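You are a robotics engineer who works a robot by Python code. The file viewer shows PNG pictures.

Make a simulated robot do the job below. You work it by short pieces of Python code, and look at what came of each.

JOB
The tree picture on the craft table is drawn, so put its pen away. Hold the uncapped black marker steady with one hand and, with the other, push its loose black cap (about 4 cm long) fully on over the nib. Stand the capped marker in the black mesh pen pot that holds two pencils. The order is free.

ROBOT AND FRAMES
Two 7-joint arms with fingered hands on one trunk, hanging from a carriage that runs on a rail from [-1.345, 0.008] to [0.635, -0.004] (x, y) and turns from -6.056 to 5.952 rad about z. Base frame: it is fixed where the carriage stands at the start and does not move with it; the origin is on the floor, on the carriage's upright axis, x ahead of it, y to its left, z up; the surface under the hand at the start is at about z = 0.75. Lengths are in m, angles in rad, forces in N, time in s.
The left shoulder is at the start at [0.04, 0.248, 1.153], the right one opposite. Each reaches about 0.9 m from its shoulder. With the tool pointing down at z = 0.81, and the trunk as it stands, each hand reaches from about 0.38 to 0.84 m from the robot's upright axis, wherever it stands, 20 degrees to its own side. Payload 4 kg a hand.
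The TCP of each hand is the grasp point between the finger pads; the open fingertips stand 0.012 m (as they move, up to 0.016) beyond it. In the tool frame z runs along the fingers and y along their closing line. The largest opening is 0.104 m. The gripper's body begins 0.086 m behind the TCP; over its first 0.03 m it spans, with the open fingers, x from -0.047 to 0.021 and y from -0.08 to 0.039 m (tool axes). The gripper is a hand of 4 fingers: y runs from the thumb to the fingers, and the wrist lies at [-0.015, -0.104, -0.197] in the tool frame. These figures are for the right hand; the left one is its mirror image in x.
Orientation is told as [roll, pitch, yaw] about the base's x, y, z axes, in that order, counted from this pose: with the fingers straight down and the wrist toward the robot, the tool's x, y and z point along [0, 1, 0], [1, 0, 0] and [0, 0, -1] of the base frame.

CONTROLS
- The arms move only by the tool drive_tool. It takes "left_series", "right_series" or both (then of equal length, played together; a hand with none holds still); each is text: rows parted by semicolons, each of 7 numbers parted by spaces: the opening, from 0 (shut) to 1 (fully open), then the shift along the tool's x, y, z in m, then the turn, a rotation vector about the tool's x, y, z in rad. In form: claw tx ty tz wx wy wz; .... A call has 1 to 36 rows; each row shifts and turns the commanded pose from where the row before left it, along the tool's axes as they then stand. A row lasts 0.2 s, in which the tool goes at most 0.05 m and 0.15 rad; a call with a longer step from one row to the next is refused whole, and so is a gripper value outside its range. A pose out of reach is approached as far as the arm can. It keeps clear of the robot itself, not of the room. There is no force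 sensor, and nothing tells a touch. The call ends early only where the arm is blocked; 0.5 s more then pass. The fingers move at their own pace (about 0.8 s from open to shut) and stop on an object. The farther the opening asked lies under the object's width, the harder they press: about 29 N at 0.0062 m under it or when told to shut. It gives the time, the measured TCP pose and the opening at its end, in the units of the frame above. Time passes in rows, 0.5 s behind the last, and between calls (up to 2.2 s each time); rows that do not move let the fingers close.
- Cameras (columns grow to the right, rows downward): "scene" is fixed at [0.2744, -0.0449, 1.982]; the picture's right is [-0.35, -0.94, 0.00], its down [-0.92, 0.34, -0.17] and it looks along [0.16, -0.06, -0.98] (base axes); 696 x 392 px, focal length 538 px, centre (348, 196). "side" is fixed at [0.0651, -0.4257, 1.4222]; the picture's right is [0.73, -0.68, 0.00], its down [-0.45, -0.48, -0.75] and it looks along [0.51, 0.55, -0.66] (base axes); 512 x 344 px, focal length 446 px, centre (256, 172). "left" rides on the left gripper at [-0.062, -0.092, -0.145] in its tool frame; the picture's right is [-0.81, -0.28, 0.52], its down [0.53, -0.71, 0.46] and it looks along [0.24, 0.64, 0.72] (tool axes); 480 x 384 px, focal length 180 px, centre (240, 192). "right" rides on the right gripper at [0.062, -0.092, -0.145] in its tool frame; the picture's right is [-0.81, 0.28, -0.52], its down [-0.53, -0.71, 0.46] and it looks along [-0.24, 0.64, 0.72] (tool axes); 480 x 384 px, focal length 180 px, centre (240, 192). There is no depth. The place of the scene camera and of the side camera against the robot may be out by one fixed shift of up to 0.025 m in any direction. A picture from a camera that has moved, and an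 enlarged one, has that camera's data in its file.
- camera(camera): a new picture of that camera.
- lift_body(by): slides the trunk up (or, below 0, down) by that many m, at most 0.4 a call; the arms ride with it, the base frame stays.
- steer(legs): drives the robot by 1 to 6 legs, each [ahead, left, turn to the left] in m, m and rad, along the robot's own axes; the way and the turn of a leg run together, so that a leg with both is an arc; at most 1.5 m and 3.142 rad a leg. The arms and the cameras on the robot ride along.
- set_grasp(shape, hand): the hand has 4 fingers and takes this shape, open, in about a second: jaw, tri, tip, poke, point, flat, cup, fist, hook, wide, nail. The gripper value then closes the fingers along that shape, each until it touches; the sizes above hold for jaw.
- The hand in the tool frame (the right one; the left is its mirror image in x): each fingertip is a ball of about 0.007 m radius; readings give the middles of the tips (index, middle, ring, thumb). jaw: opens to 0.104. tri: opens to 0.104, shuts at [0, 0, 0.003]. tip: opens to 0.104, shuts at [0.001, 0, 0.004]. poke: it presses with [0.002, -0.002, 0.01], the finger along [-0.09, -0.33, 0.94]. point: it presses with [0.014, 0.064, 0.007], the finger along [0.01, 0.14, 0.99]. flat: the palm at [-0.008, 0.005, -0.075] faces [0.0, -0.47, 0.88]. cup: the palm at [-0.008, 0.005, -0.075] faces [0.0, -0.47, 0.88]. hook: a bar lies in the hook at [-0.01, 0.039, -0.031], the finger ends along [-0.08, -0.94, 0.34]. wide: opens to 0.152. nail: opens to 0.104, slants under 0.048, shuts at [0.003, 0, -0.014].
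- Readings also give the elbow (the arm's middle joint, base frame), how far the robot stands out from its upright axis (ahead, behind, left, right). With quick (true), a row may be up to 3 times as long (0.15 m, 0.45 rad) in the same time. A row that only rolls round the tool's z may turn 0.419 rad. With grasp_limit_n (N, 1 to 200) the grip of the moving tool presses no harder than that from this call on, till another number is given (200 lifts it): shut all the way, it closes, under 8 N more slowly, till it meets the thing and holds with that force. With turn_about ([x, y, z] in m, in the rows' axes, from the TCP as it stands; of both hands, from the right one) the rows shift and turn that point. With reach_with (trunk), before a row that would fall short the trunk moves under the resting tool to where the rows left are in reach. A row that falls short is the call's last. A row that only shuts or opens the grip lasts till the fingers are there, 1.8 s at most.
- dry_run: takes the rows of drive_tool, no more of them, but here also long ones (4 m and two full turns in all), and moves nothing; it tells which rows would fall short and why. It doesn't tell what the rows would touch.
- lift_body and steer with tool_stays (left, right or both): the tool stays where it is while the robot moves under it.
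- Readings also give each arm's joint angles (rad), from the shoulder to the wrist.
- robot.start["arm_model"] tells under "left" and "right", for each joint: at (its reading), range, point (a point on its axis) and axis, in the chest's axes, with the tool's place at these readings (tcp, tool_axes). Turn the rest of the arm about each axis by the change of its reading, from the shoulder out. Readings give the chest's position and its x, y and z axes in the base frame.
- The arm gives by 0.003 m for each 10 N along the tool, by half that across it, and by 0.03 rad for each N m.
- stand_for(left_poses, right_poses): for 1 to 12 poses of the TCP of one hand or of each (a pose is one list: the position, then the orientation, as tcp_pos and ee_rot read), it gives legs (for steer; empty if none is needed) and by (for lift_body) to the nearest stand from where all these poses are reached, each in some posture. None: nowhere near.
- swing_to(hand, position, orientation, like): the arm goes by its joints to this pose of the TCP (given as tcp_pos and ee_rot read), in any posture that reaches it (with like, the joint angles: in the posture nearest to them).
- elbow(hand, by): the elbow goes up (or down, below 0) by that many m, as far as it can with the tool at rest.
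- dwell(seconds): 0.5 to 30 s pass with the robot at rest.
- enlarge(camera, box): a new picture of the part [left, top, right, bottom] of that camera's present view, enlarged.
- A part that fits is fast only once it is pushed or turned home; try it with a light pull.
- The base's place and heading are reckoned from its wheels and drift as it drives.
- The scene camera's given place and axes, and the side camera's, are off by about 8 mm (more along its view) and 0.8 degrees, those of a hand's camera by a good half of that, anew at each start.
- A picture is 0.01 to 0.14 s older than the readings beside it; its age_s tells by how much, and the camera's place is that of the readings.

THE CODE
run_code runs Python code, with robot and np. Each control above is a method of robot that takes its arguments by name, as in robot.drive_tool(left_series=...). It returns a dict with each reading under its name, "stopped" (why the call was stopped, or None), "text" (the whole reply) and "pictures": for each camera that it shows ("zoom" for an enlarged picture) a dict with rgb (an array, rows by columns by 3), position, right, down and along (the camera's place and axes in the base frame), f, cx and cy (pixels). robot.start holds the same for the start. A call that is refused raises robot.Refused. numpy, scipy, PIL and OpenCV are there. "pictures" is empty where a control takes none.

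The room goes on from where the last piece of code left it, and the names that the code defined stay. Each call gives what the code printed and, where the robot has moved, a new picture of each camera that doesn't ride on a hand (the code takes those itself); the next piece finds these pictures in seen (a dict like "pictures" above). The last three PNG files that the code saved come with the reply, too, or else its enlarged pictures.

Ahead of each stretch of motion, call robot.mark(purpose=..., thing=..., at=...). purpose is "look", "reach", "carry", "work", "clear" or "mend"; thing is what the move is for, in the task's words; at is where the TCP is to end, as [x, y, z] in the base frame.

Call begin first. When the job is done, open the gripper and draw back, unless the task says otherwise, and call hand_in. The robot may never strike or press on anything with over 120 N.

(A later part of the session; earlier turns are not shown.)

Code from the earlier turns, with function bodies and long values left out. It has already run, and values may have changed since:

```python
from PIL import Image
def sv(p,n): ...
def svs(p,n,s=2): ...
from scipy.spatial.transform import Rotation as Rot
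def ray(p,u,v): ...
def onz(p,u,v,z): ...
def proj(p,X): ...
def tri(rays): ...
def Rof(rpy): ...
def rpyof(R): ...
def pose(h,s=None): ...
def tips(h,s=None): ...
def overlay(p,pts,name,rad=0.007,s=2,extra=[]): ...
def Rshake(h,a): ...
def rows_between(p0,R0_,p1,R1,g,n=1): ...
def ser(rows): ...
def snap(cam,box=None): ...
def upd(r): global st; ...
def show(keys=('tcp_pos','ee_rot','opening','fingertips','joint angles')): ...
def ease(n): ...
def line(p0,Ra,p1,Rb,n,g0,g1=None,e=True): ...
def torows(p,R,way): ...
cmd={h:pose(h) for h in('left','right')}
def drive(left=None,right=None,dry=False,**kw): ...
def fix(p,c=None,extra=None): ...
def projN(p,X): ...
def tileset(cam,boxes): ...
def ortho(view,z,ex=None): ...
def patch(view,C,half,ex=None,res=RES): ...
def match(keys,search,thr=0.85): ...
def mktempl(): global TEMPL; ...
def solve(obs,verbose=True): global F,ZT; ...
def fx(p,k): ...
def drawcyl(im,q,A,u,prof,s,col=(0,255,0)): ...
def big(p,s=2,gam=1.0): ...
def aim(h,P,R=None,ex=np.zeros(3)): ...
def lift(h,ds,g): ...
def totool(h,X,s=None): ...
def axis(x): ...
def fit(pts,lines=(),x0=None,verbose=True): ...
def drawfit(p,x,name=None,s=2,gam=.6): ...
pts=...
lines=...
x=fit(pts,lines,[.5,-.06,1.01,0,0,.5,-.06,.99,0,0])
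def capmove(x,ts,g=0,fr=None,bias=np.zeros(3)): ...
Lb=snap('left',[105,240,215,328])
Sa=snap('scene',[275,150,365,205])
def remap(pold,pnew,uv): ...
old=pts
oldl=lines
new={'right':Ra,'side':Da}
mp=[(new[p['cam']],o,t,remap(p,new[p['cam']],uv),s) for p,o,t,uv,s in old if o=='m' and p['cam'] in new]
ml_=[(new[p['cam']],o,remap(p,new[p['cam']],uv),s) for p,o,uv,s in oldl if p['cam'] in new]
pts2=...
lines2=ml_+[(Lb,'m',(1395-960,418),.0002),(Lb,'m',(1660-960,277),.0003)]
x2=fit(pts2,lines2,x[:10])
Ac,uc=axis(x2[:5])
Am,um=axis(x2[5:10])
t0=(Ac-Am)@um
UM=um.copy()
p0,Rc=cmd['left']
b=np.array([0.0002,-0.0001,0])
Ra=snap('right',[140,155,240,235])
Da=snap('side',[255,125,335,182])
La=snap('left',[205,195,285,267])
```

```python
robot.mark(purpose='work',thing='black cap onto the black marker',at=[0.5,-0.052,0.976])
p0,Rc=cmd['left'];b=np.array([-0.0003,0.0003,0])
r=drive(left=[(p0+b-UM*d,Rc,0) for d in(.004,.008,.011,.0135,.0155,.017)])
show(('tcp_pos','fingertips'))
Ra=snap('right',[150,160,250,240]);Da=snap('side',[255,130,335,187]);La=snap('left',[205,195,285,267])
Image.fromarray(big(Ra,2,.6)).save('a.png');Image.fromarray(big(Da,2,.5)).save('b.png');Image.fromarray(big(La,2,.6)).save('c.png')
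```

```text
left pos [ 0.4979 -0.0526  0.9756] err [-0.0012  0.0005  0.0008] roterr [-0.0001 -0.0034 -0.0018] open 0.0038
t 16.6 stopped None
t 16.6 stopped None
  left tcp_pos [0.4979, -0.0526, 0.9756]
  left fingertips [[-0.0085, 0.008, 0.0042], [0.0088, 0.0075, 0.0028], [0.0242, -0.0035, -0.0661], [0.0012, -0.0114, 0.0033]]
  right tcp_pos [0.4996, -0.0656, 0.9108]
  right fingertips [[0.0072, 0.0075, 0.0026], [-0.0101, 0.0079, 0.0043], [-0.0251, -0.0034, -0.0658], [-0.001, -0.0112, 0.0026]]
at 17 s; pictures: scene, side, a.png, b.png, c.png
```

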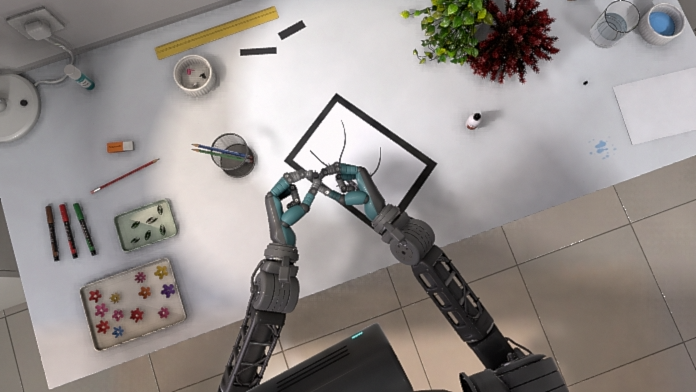

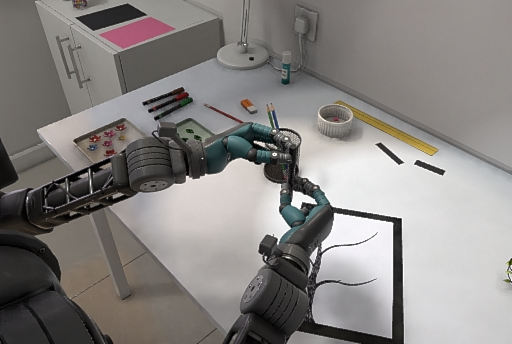

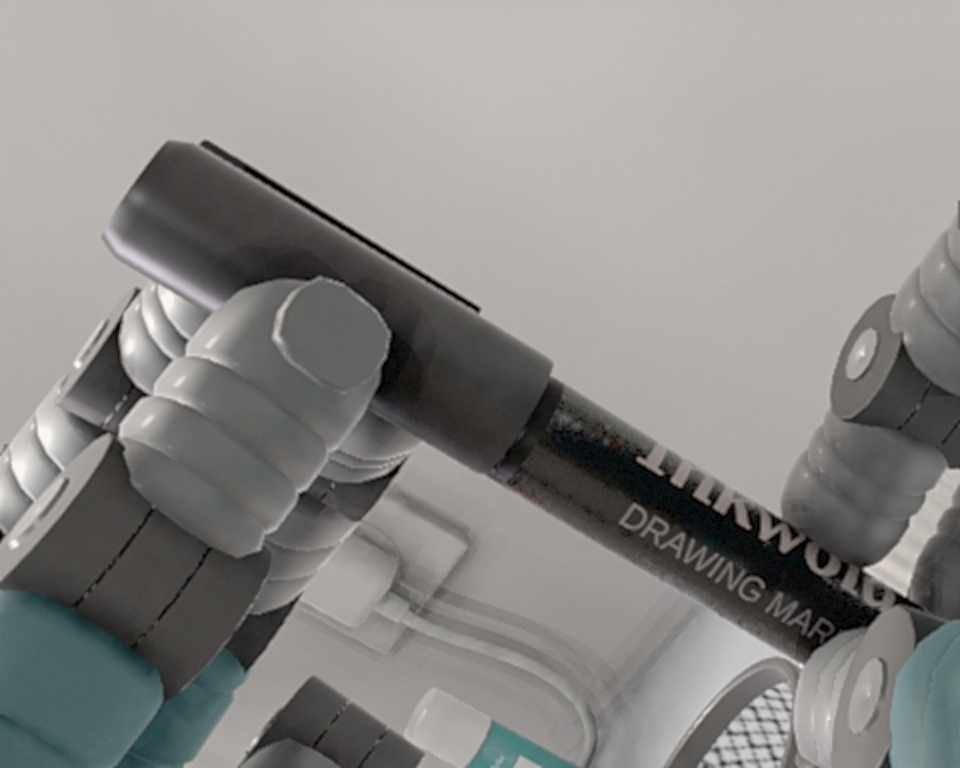

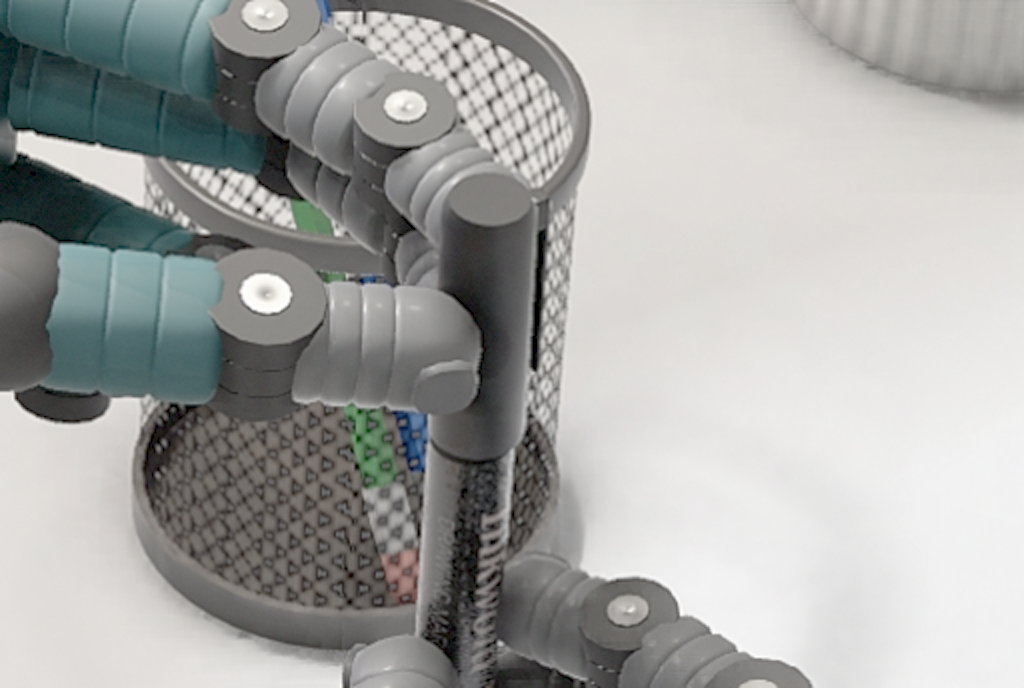

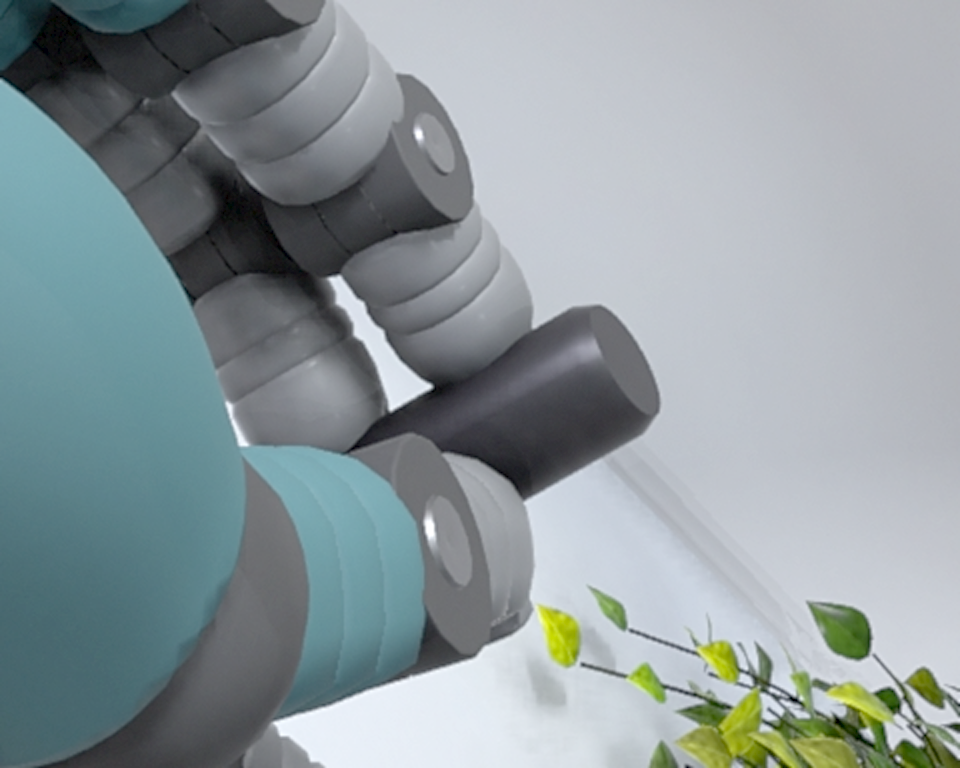

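```python
Rz=snap('right',[184,186,224,218]);Sm=snap('scene',[25,198,140,264]);Dm=snap('side',[132,78,204,126])
Image.fromarray(big(Rz,2,.5)).save('a.png');Image.fromarray(big(Sm,2,.6)).save('b.png');Image.fromarray(big(Dm,2,.6)).save('c.png')
```

```text
at 17 s; pictures: a.png, b.png, c.png
```

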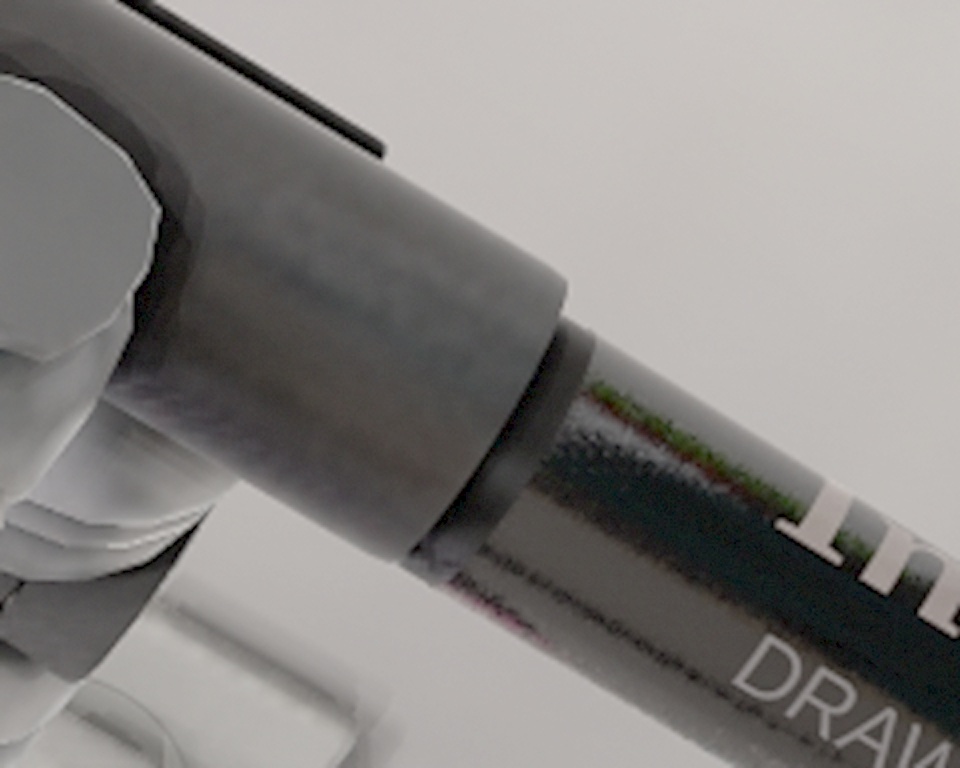

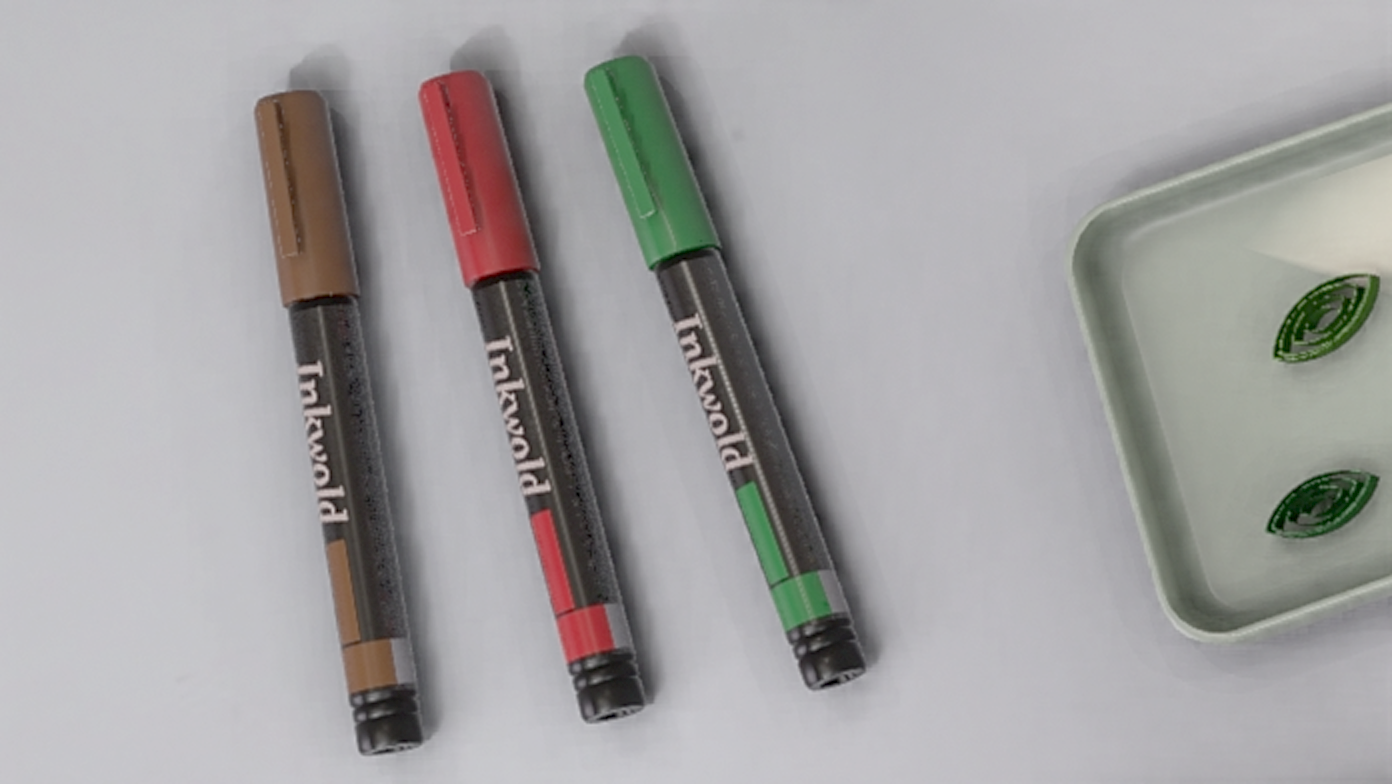

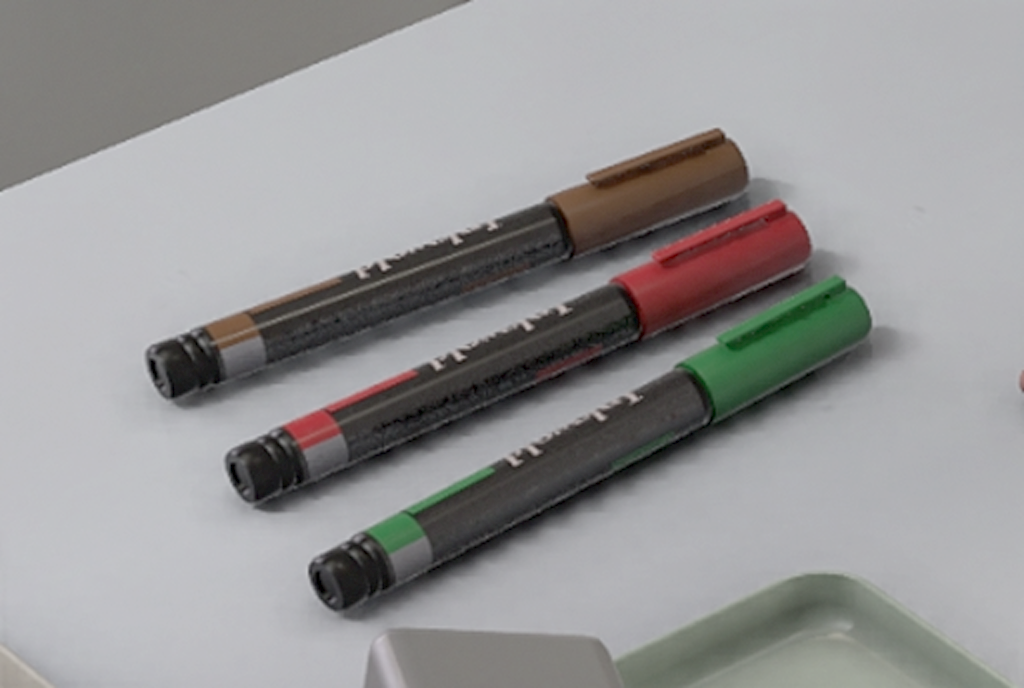

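```python
robot.mark(purpose='work',thing='black cap onto the black marker',at=[0.498,-0.052,0.973])
p0,Rc=cmd['left'];b=np.array([0.0006,-0.0002,0])
r=drive(left=[(p0+b*d/.004-UM*d,Rc,0) for d in(.002,.004)])
show(('tcp_pos','fingertips'))
Rz2=snap('right',[184,186,224,218]);Da=snap('side',[255,130,335,187]);La=snap('left',[205,195,285,267])
Image.fromarray(big(Rz2,2,.5)).save('a.png');Image.fromarray(big(Da,2,.5)).save('b.png');Image.fromarray(big(La,2,.6)).save('c.png')
```

```text
left pos [ 0.4986 -0.0537  0.9725] err [-0.0011 -0.0005  0.0017] roterr [-0.0015 -0.0051 -0.0038] open 0.0038
t 17.3 stopped None
t 17.3 stopped None
  left tcp_pos [0.4986, -0.0537, 0.9725]
  left fingertips [[-0.0085, 0.008, 0.0042], [0.0088, 0.0075, 0.0028], [0.0242, -0.0035, -0.0661], [-0.0008, -0.0115, 0.0031]]
  right tcp_pos [0.5006, -0.066, 0.9095]
  right fingertips [[0.0072, 0.0075, 0.0026], [-0.0101, 0.0079, 0.0043], [-0.0251, -0.0034, -0.0658], [-0.002, -0.0113, 0.0019]]
at 17 s; pictures: scene, side, a.png, b.png, c.png
```

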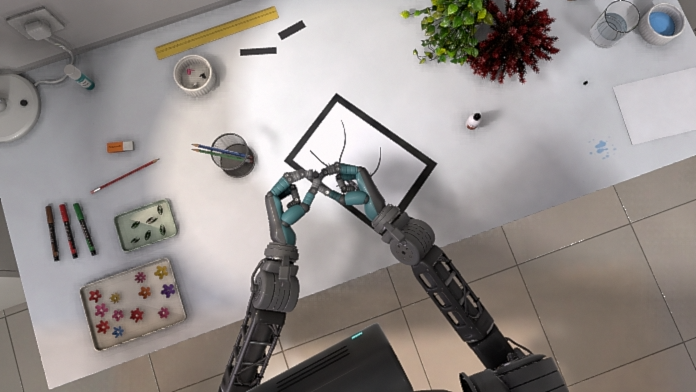

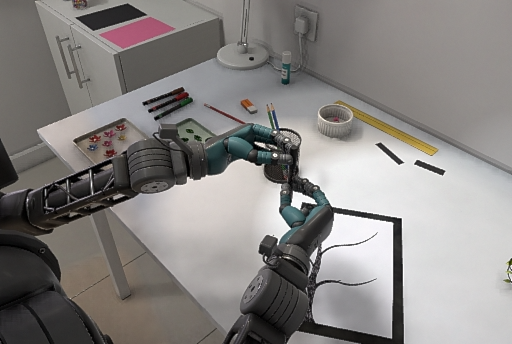

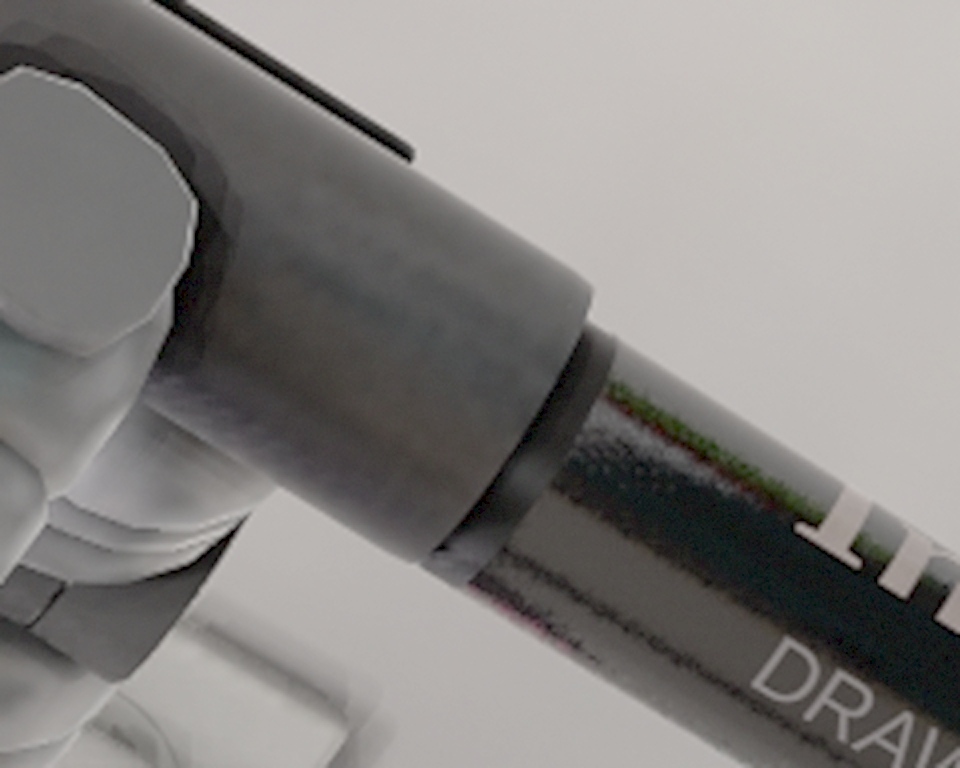

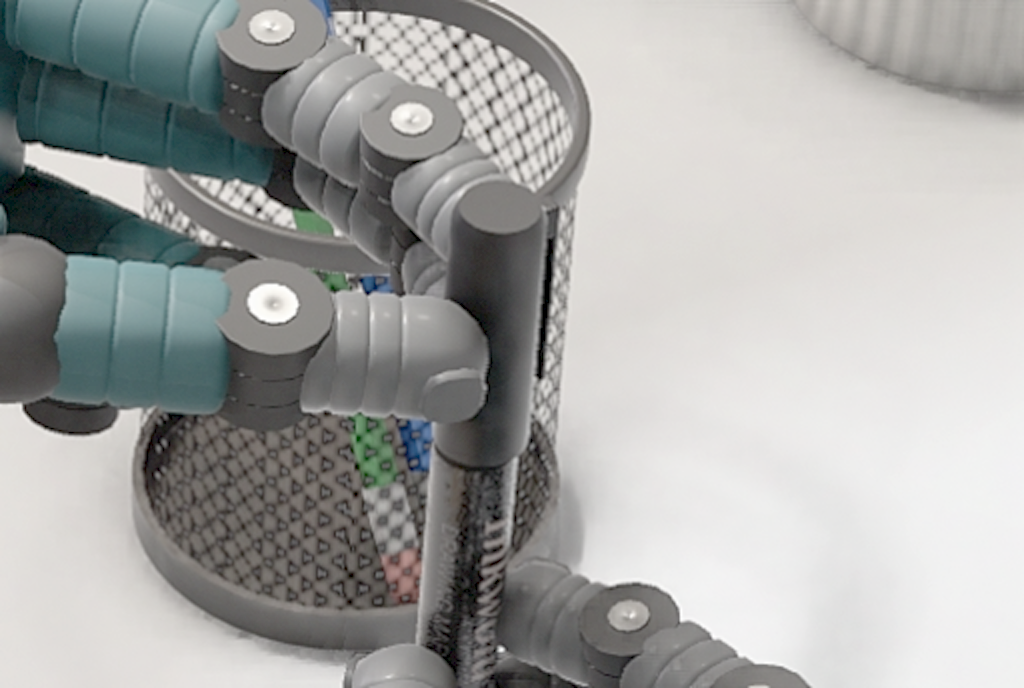

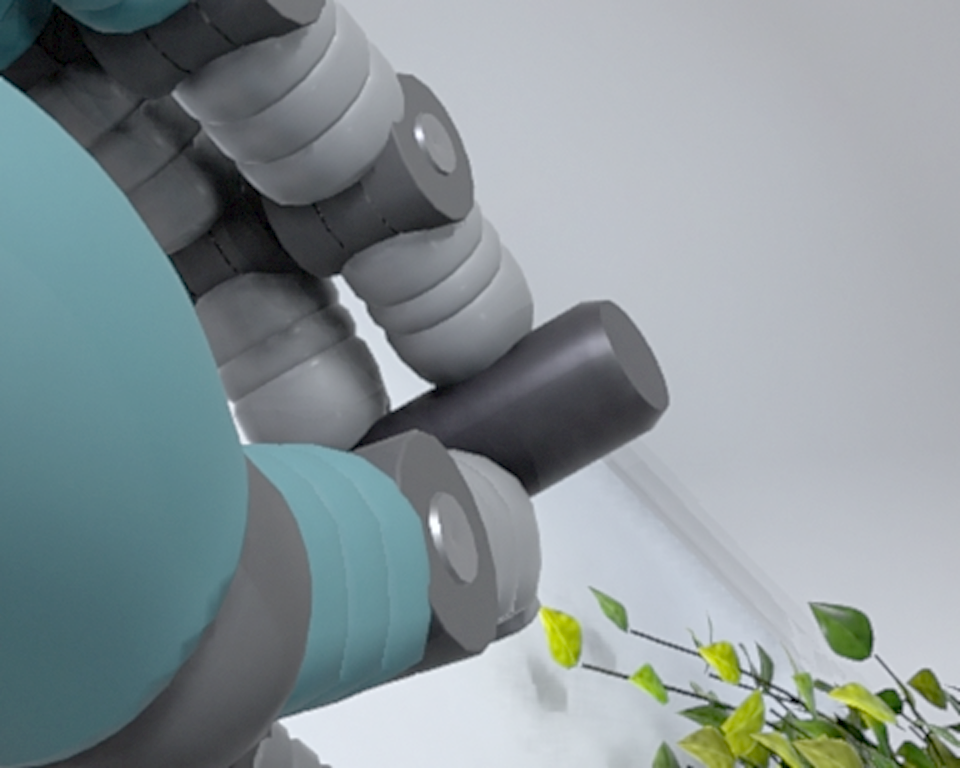

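```python
robot.mark(purpose='work',thing='black marker, light pull to try the cap',at=[0.5,-0.066,0.896])
p0,Rc=cmd['right']
r=drive(right=[(p0-UM*d,Rc,0) for d in(.004,.008,.011,.014,.016)],grasp_limit_n=2)
show(('tcp_pos','fingertips','opening'))
Ra=snap('right',[135,150,255,246]);Da=snap('side',[250,130,345,200]);La=snap('left',[205,195,285,267])
Image.fromarray(big(Ra,2,.5)).save('a.png');Image.fromarray(big(Da,2,.5)).save('b.png');Image.fromarray(big(La,2,.6)).save('c.png')
```

```text
right pos [ 0.5008 -0.0657  0.8959] err [0.0005 0.0005 0.0019] roterr [-0.0025 -0.0011 -0.0027] open 0.0073
t 18.8 stopped None
t 18.8 stopped None
  left tcp_pos [0.5003, -0.0536, 0.969]
  left fingertips [[-0.0078, 0.0064, 0.0043], [0.008, 0.0084, 0.0034], [0.0242, -0.0035, -0.0661], [0.0018, -0.0125, 0.0029]]
  left opening 0.0035
  right tcp_pos [0.5008, -0.0657, 0.8959]
  right fingertips [[0.0086, 0.0074, 0.003], [-0.0092, 0.0056, 0.0033], [-0.0252, -0.0064, -0.0607], [-0.0004, -0.0093, 0.0019]]
  right opening 0.0073
at 19 s; pictures: scene, side, a.png, b.png, c.png
```

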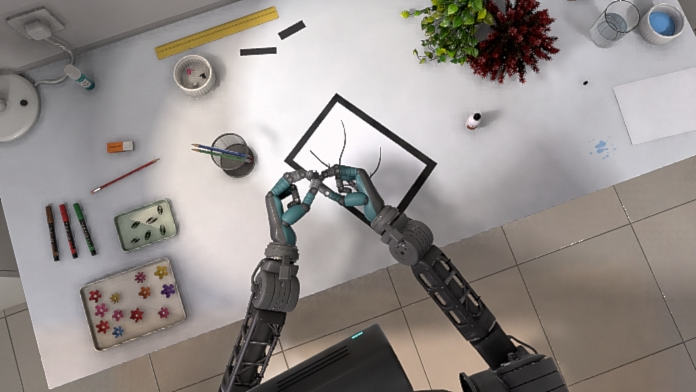

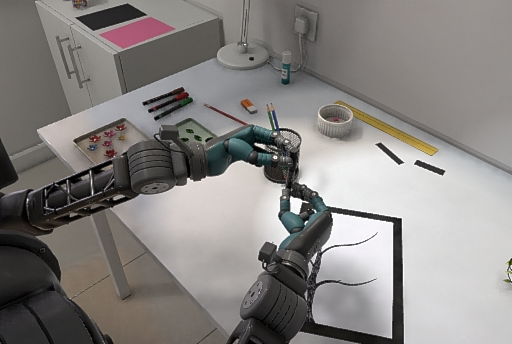

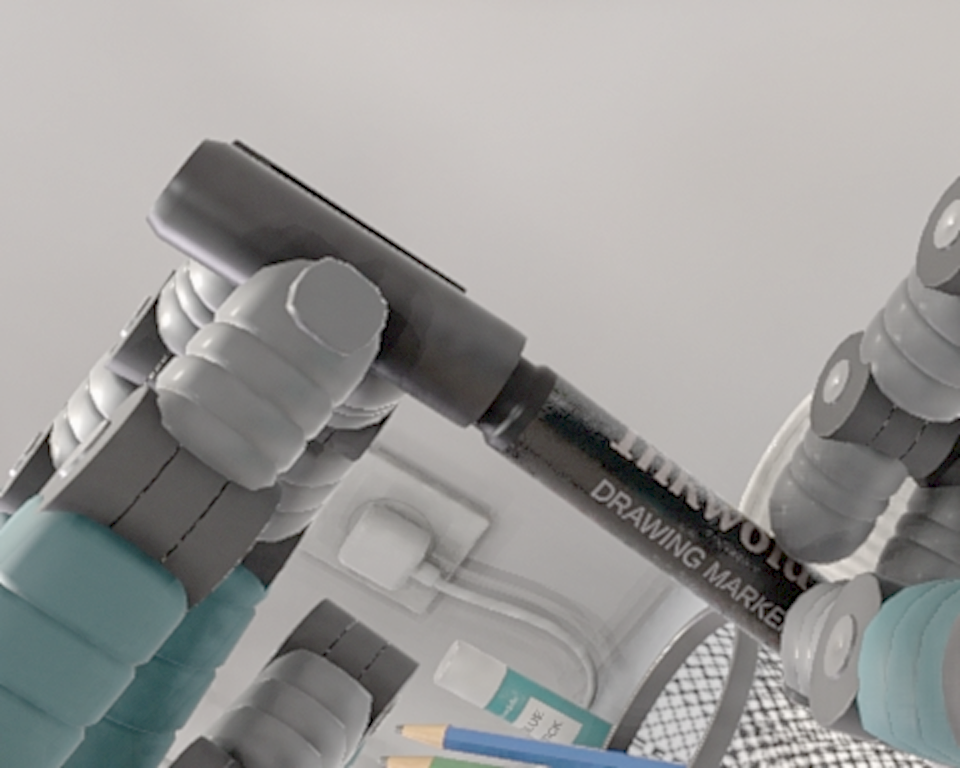

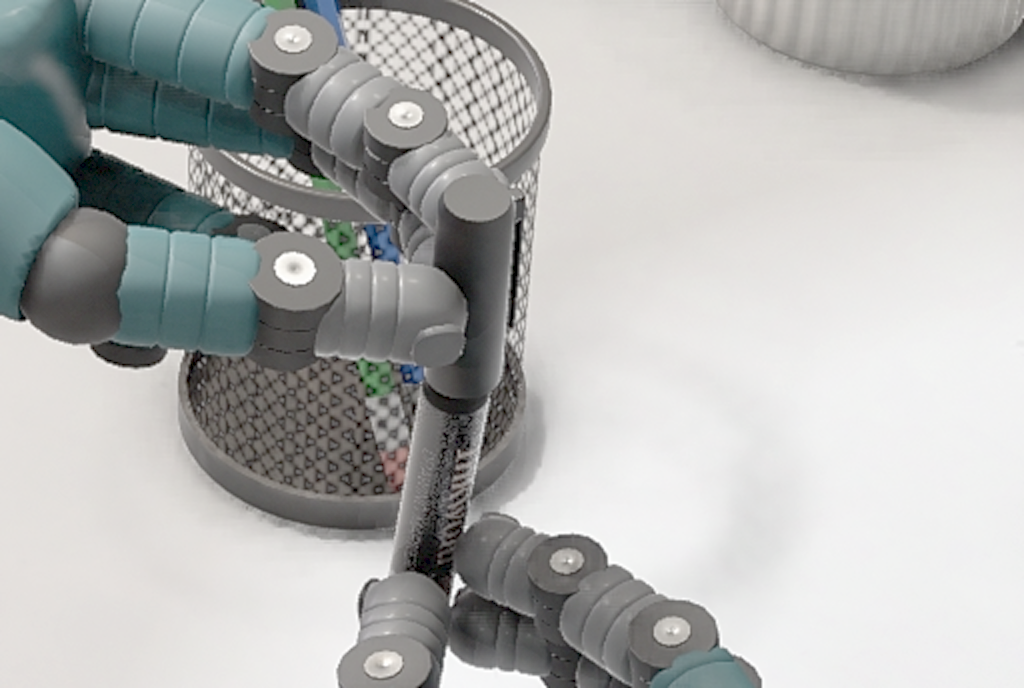

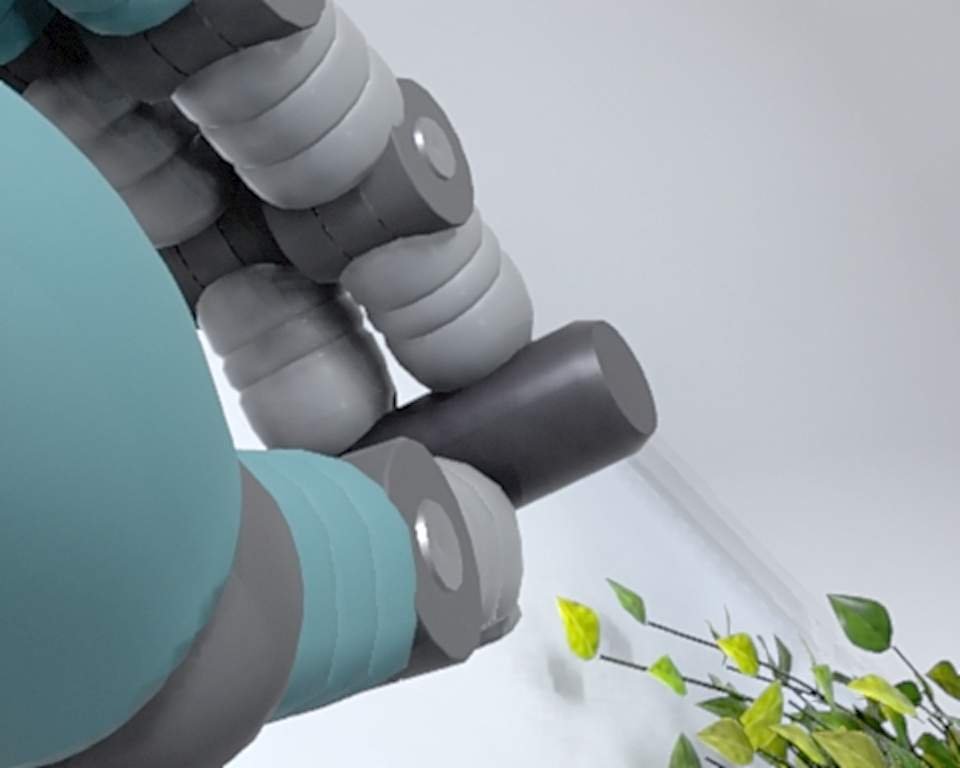

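```python
Lb=snap('left',[115,230,225,318]);Sa=snap('scene',[275,150,365,205]);Db=snap('side',[245,155,335,222]);Rz3=snap('right',[178,182,218,214])
Image.fromarray(np.hstack([big(Lb,2,.6),big(Rz3,2,.5)])).save('a.png');Image.fromarray(big(Sa,2,.6)).save('b.png');Image.fromarray(big(Db,2,.5)).save('c.png')
```

```text
at 21 s; pictures: a.png, b.png, c.png
```

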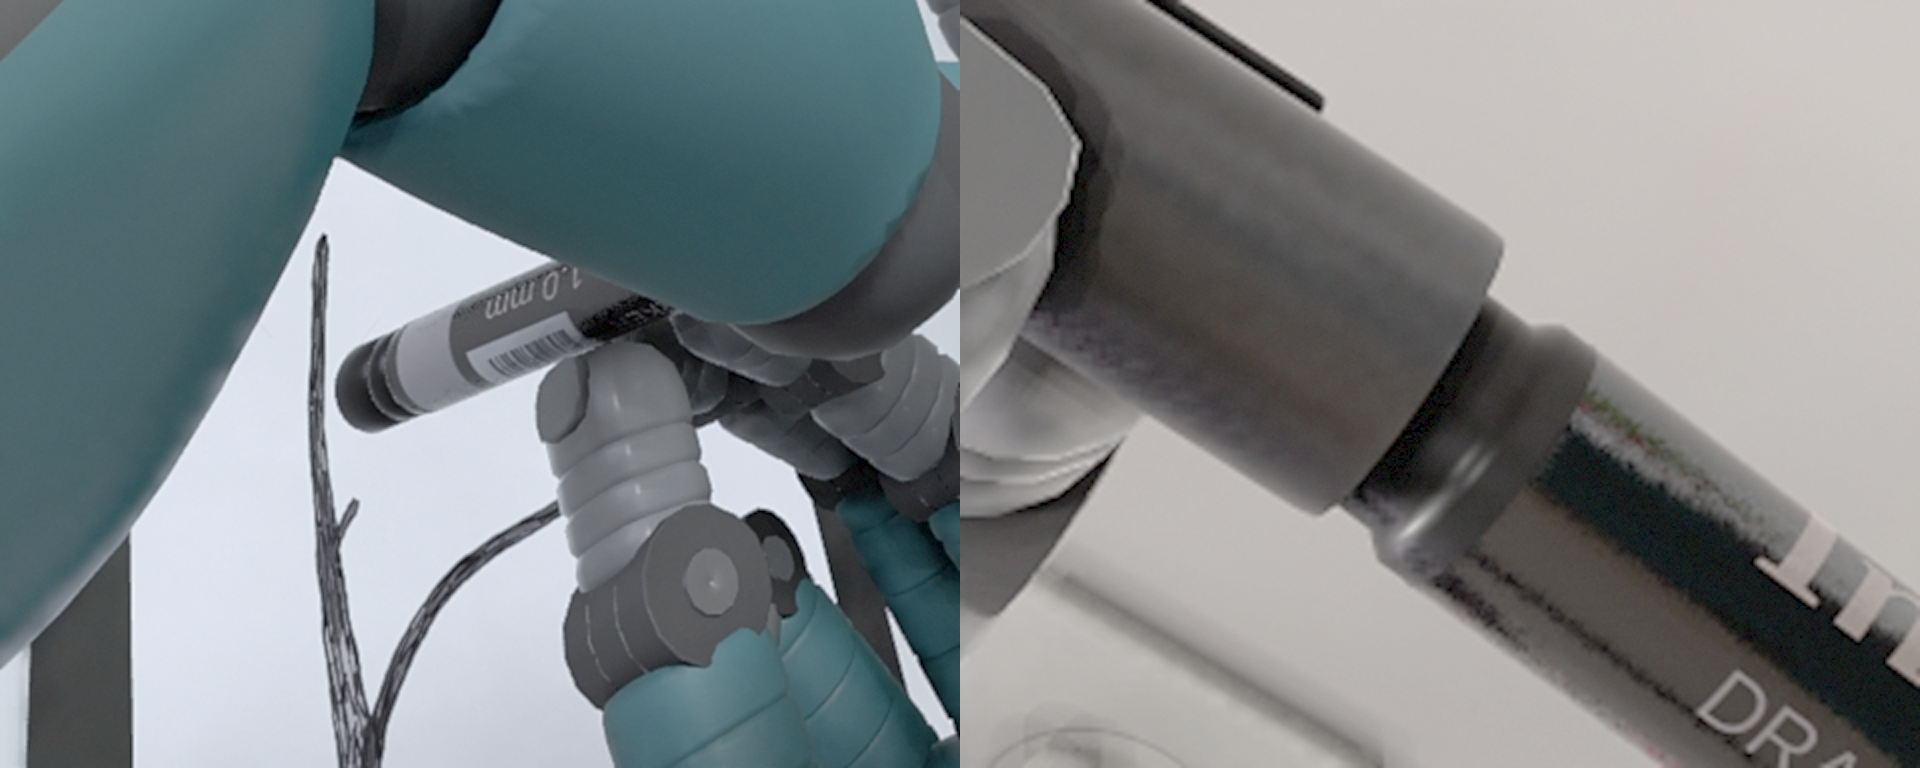

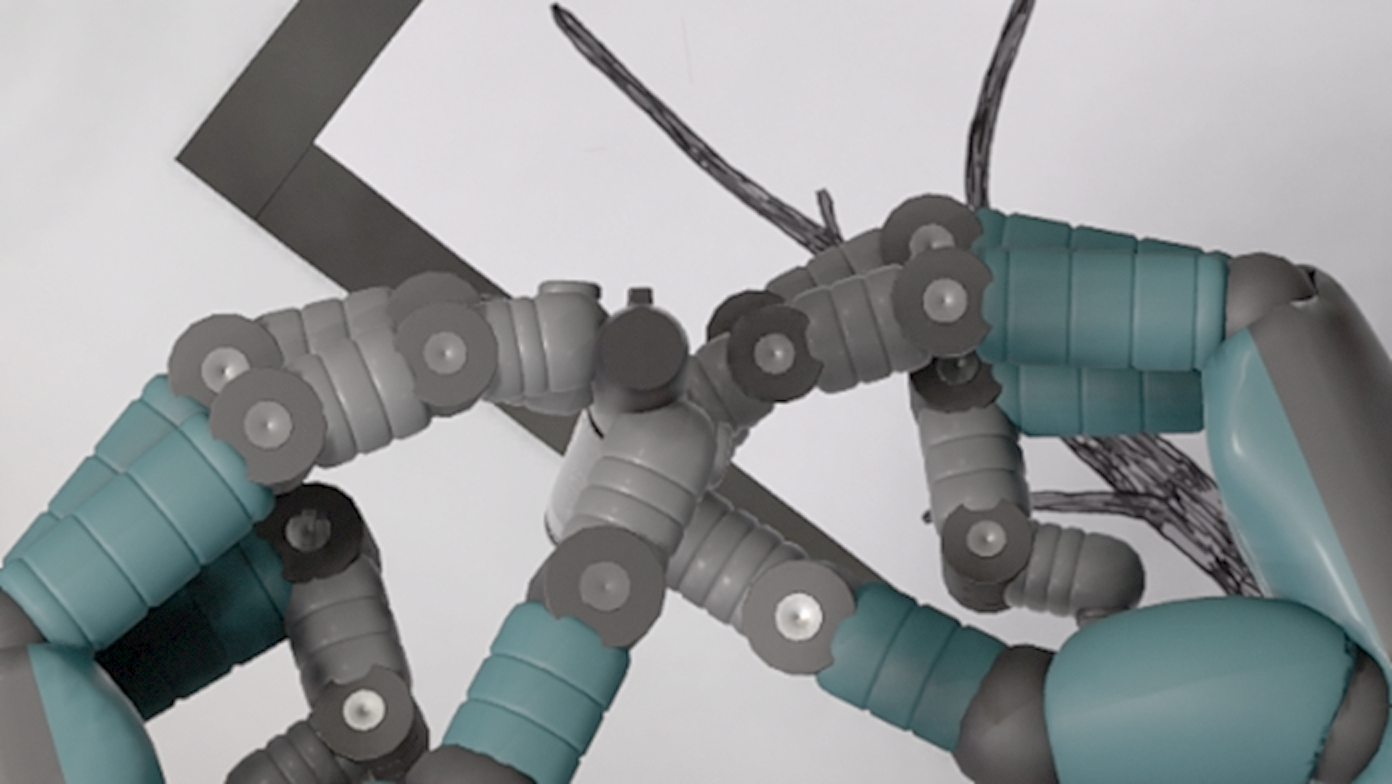

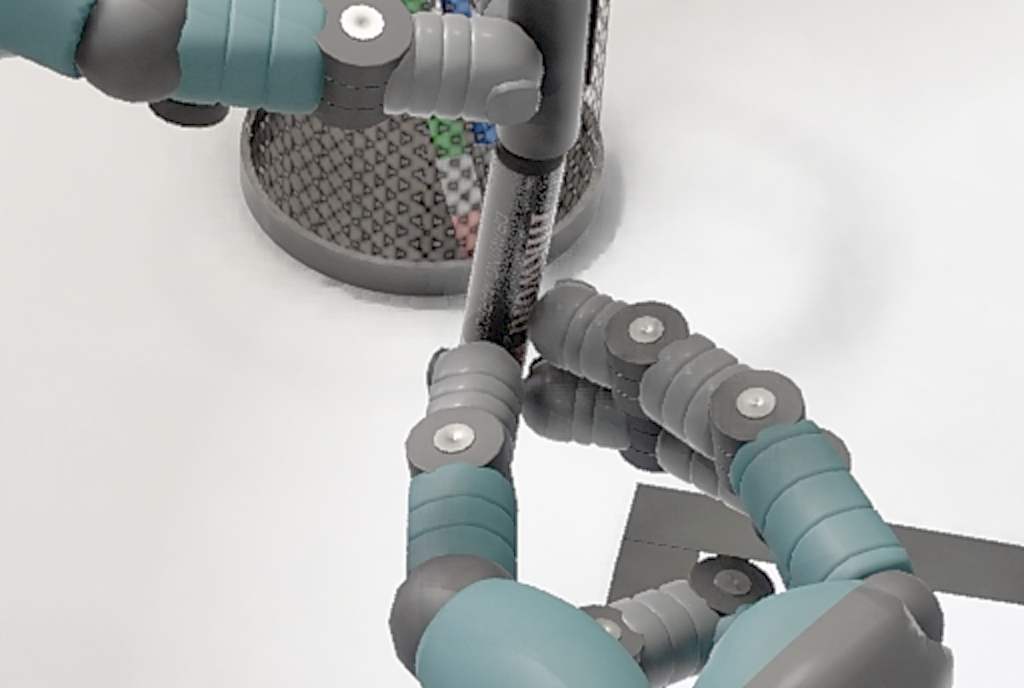

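```python
Ra2=snap('right',[135,150,255,246]);Da2=snap('side',[250,130,345,200]);La2=snap('left',[205,195,285,267])
pts3=[(Rz3,'c',0,(452,378.5),.00012),(Rz3,'m',-.0358,(544.5,467),.00015),(Sa,'c',.041,(643,348),.0002),(Lb,'m',-.1195,(368,392),.0007),(Db,'c',0,(538,137),.0003),(Db,'m',-.0358,(530,153),.0004),
      (Da2,'c',.041,(474,198),.00015),(La2,'c',.041,(623,376),.00012),(Ra2,'c',.041,(179,181),.0003)]
lines3=[(Db,'m',(524,185),.0002),(Db,'m',(499,325),.0002),(Lb,'m',(425,364),.0002),(Lb,'m',(560,306),.0004),(Ra2,'m',(620,480),.0003),(Ra2,'m',(760,582),.0003),(Sa,'m',(585,505),.0006)]
x3=fit(pts3,lines3,x2[:10])
Ac,uc=axis(x3[:5]);Am,um=axis(x3[5:10]);t0=(Ac-Am)@um;print('depth',t0,'offset',Ac-Am-um*t0,'tilt',uc-um)
print('cap in left tool',totool('left',Ac-x3[10:13]),totool('left',Ac+uc*.041-x3[10:13]))
for t in(-.035,-.07,-.083,-.095,-.12): print('marker in right tool',t,totool('right',Am+um*t-x3[13:16]))
drawfit(Ra2,x3,'a.png',gam=.5);drawfit(Da2,x3,'b.png',gam=.5);Image.fromarray(np.hstack([drawfit(Lb,x3),drawfit(La2,x3)])).save('c.png')
```

```text
cap [ 0.5021 -0.0599  0.9474 -0.0488 -0.0438] marker [ 0.5015 -0.0627  0.9776 -0.0499 -0.1369]
res [ 0.1 -0.5  0.6 -0.1 -0.1  0.1  1.1 -1.1 -1.2 -0.3 -0.  -0.7  0.9  0.4 -0.3  0.  -1.1  0.9  0.1  0.3 -0.2 -0.4  0.2  0.5 -0.1  1.1 -1.4 -0.8 -0.8  0.   0.6
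  0.1  0.5  0.2 -0.5  0.8 -0.1]
cap-marker [ 0.0006  0.0028 -0.0302  0.0012  0.0931] +- [0.0009 0.0006 0.0002 0.0137 0.0108]
depth -0.030276619942978616 offset [-0.0009 -0.0013 -0.0002] tilt [0.0007 0.0917 0.0083]
cap in left tool [ 0.0203 -0.0015  0.0048] [-0.0206 -0.0045  0.0038]
marker in right tool -0.035 [0.0461 0.0001 0.0084]
marker in right tool -0.07 [ 0.0114 -0.0005  0.0135]
marker in right tool -0.083 [-0.0014 -0.0007  0.0154]
marker in right tool -0.095 [-0.0133 -0.0008  0.0171]
marker in right tool -0.12 [-0.038  -0.0012  0.0207]
at 22 s; pictures: a.png, b.png, c.png
```

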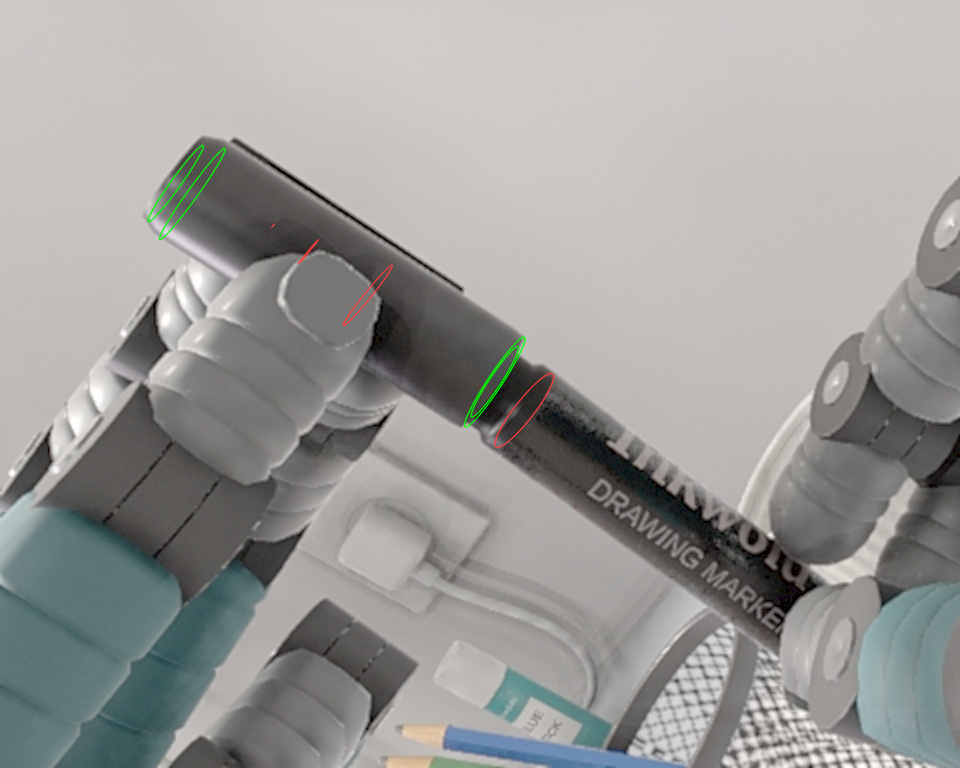

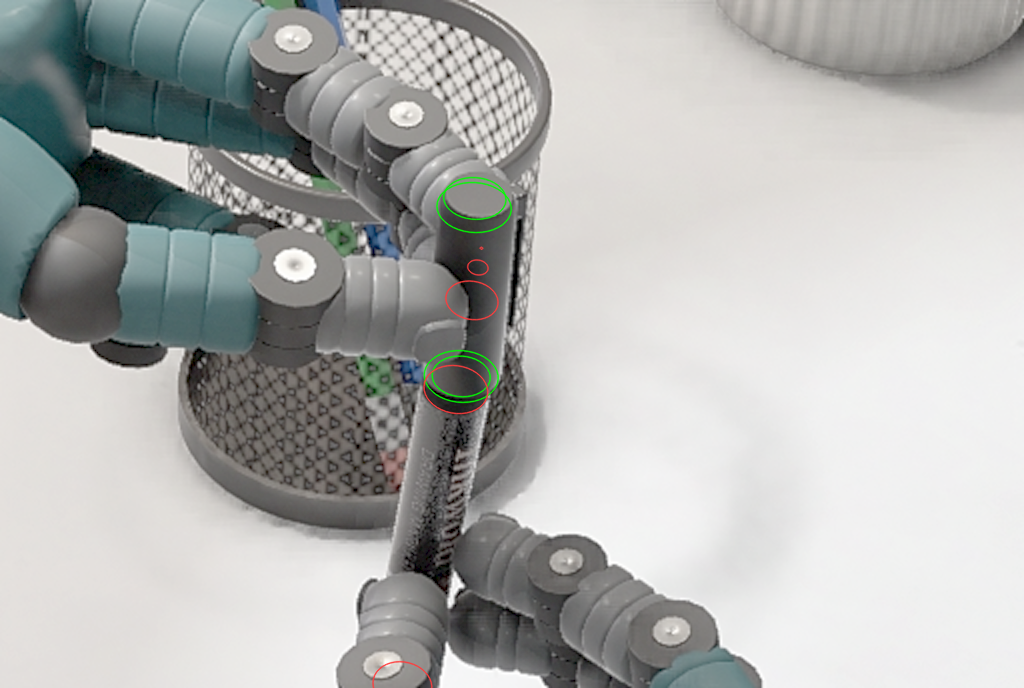

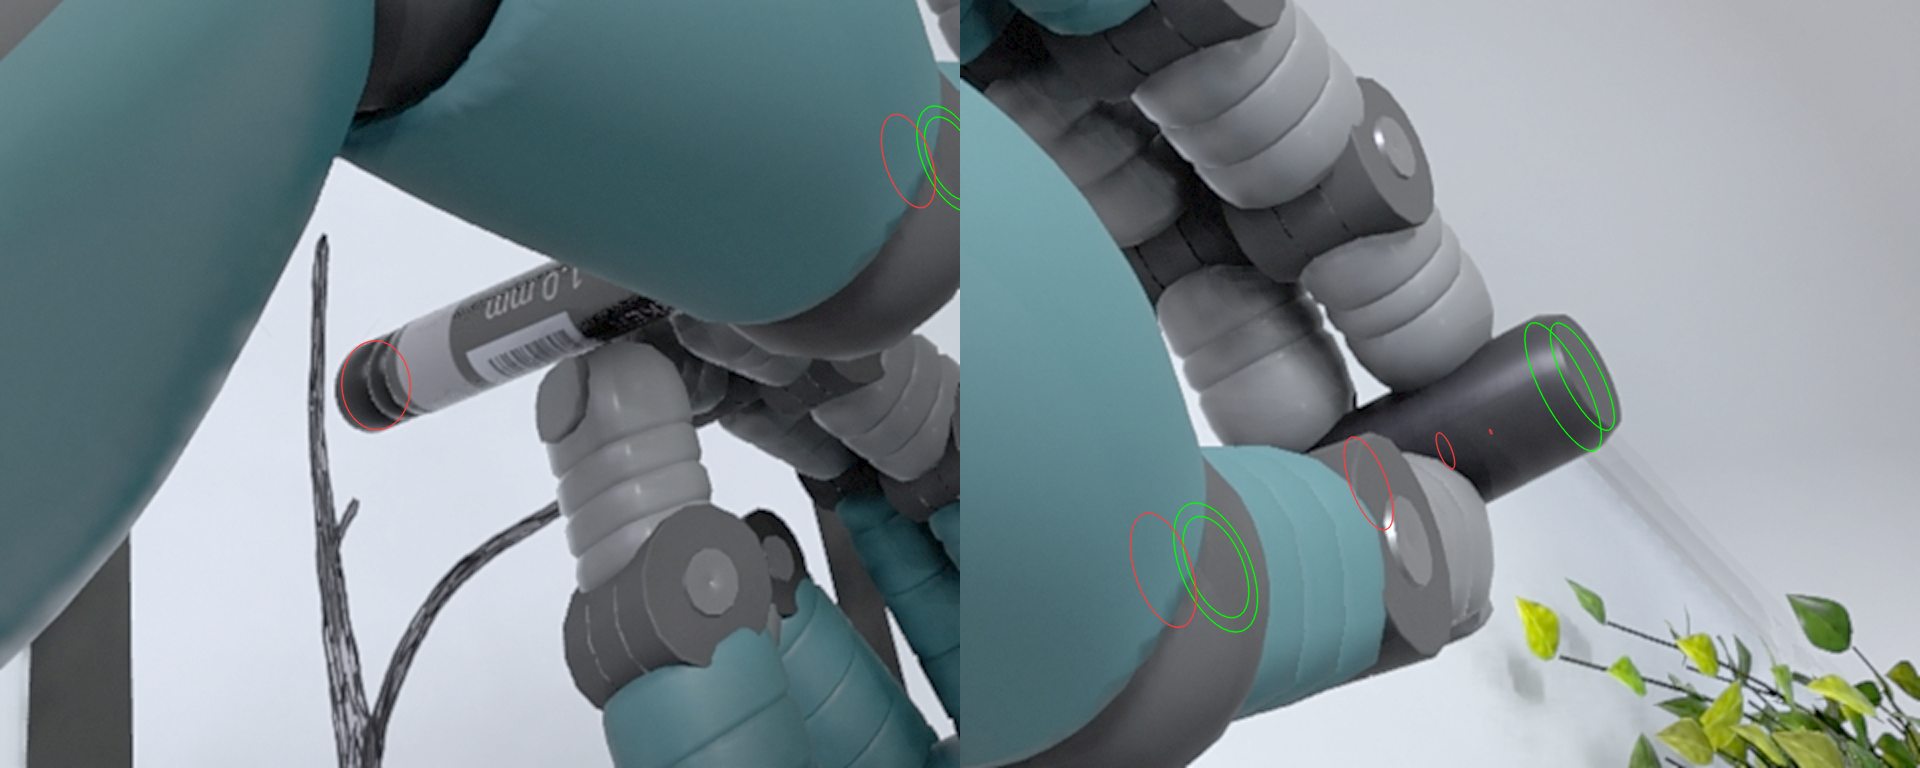

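```python
Lz=snap('left',[160,245,220,293]);Rz=snap('right',[212,195,262,240]);Dz=snap('side',[272,172,312,204])
for p,n in((Lz,'a.png'),(Rz,'b.png'),(Dz,'c.png')):
    Image.fromarray(big(p,2,.5)).save(n)
print(x3[10:])
```

```text
[ 0.0017 -0.002  -0.0012 -0.0011  0.      0.001   0.0001  0.0008  0.0004 -0.0007  0.0012 -0.0002]
at 22 s; pictures: a.png, b.png, c.png
```

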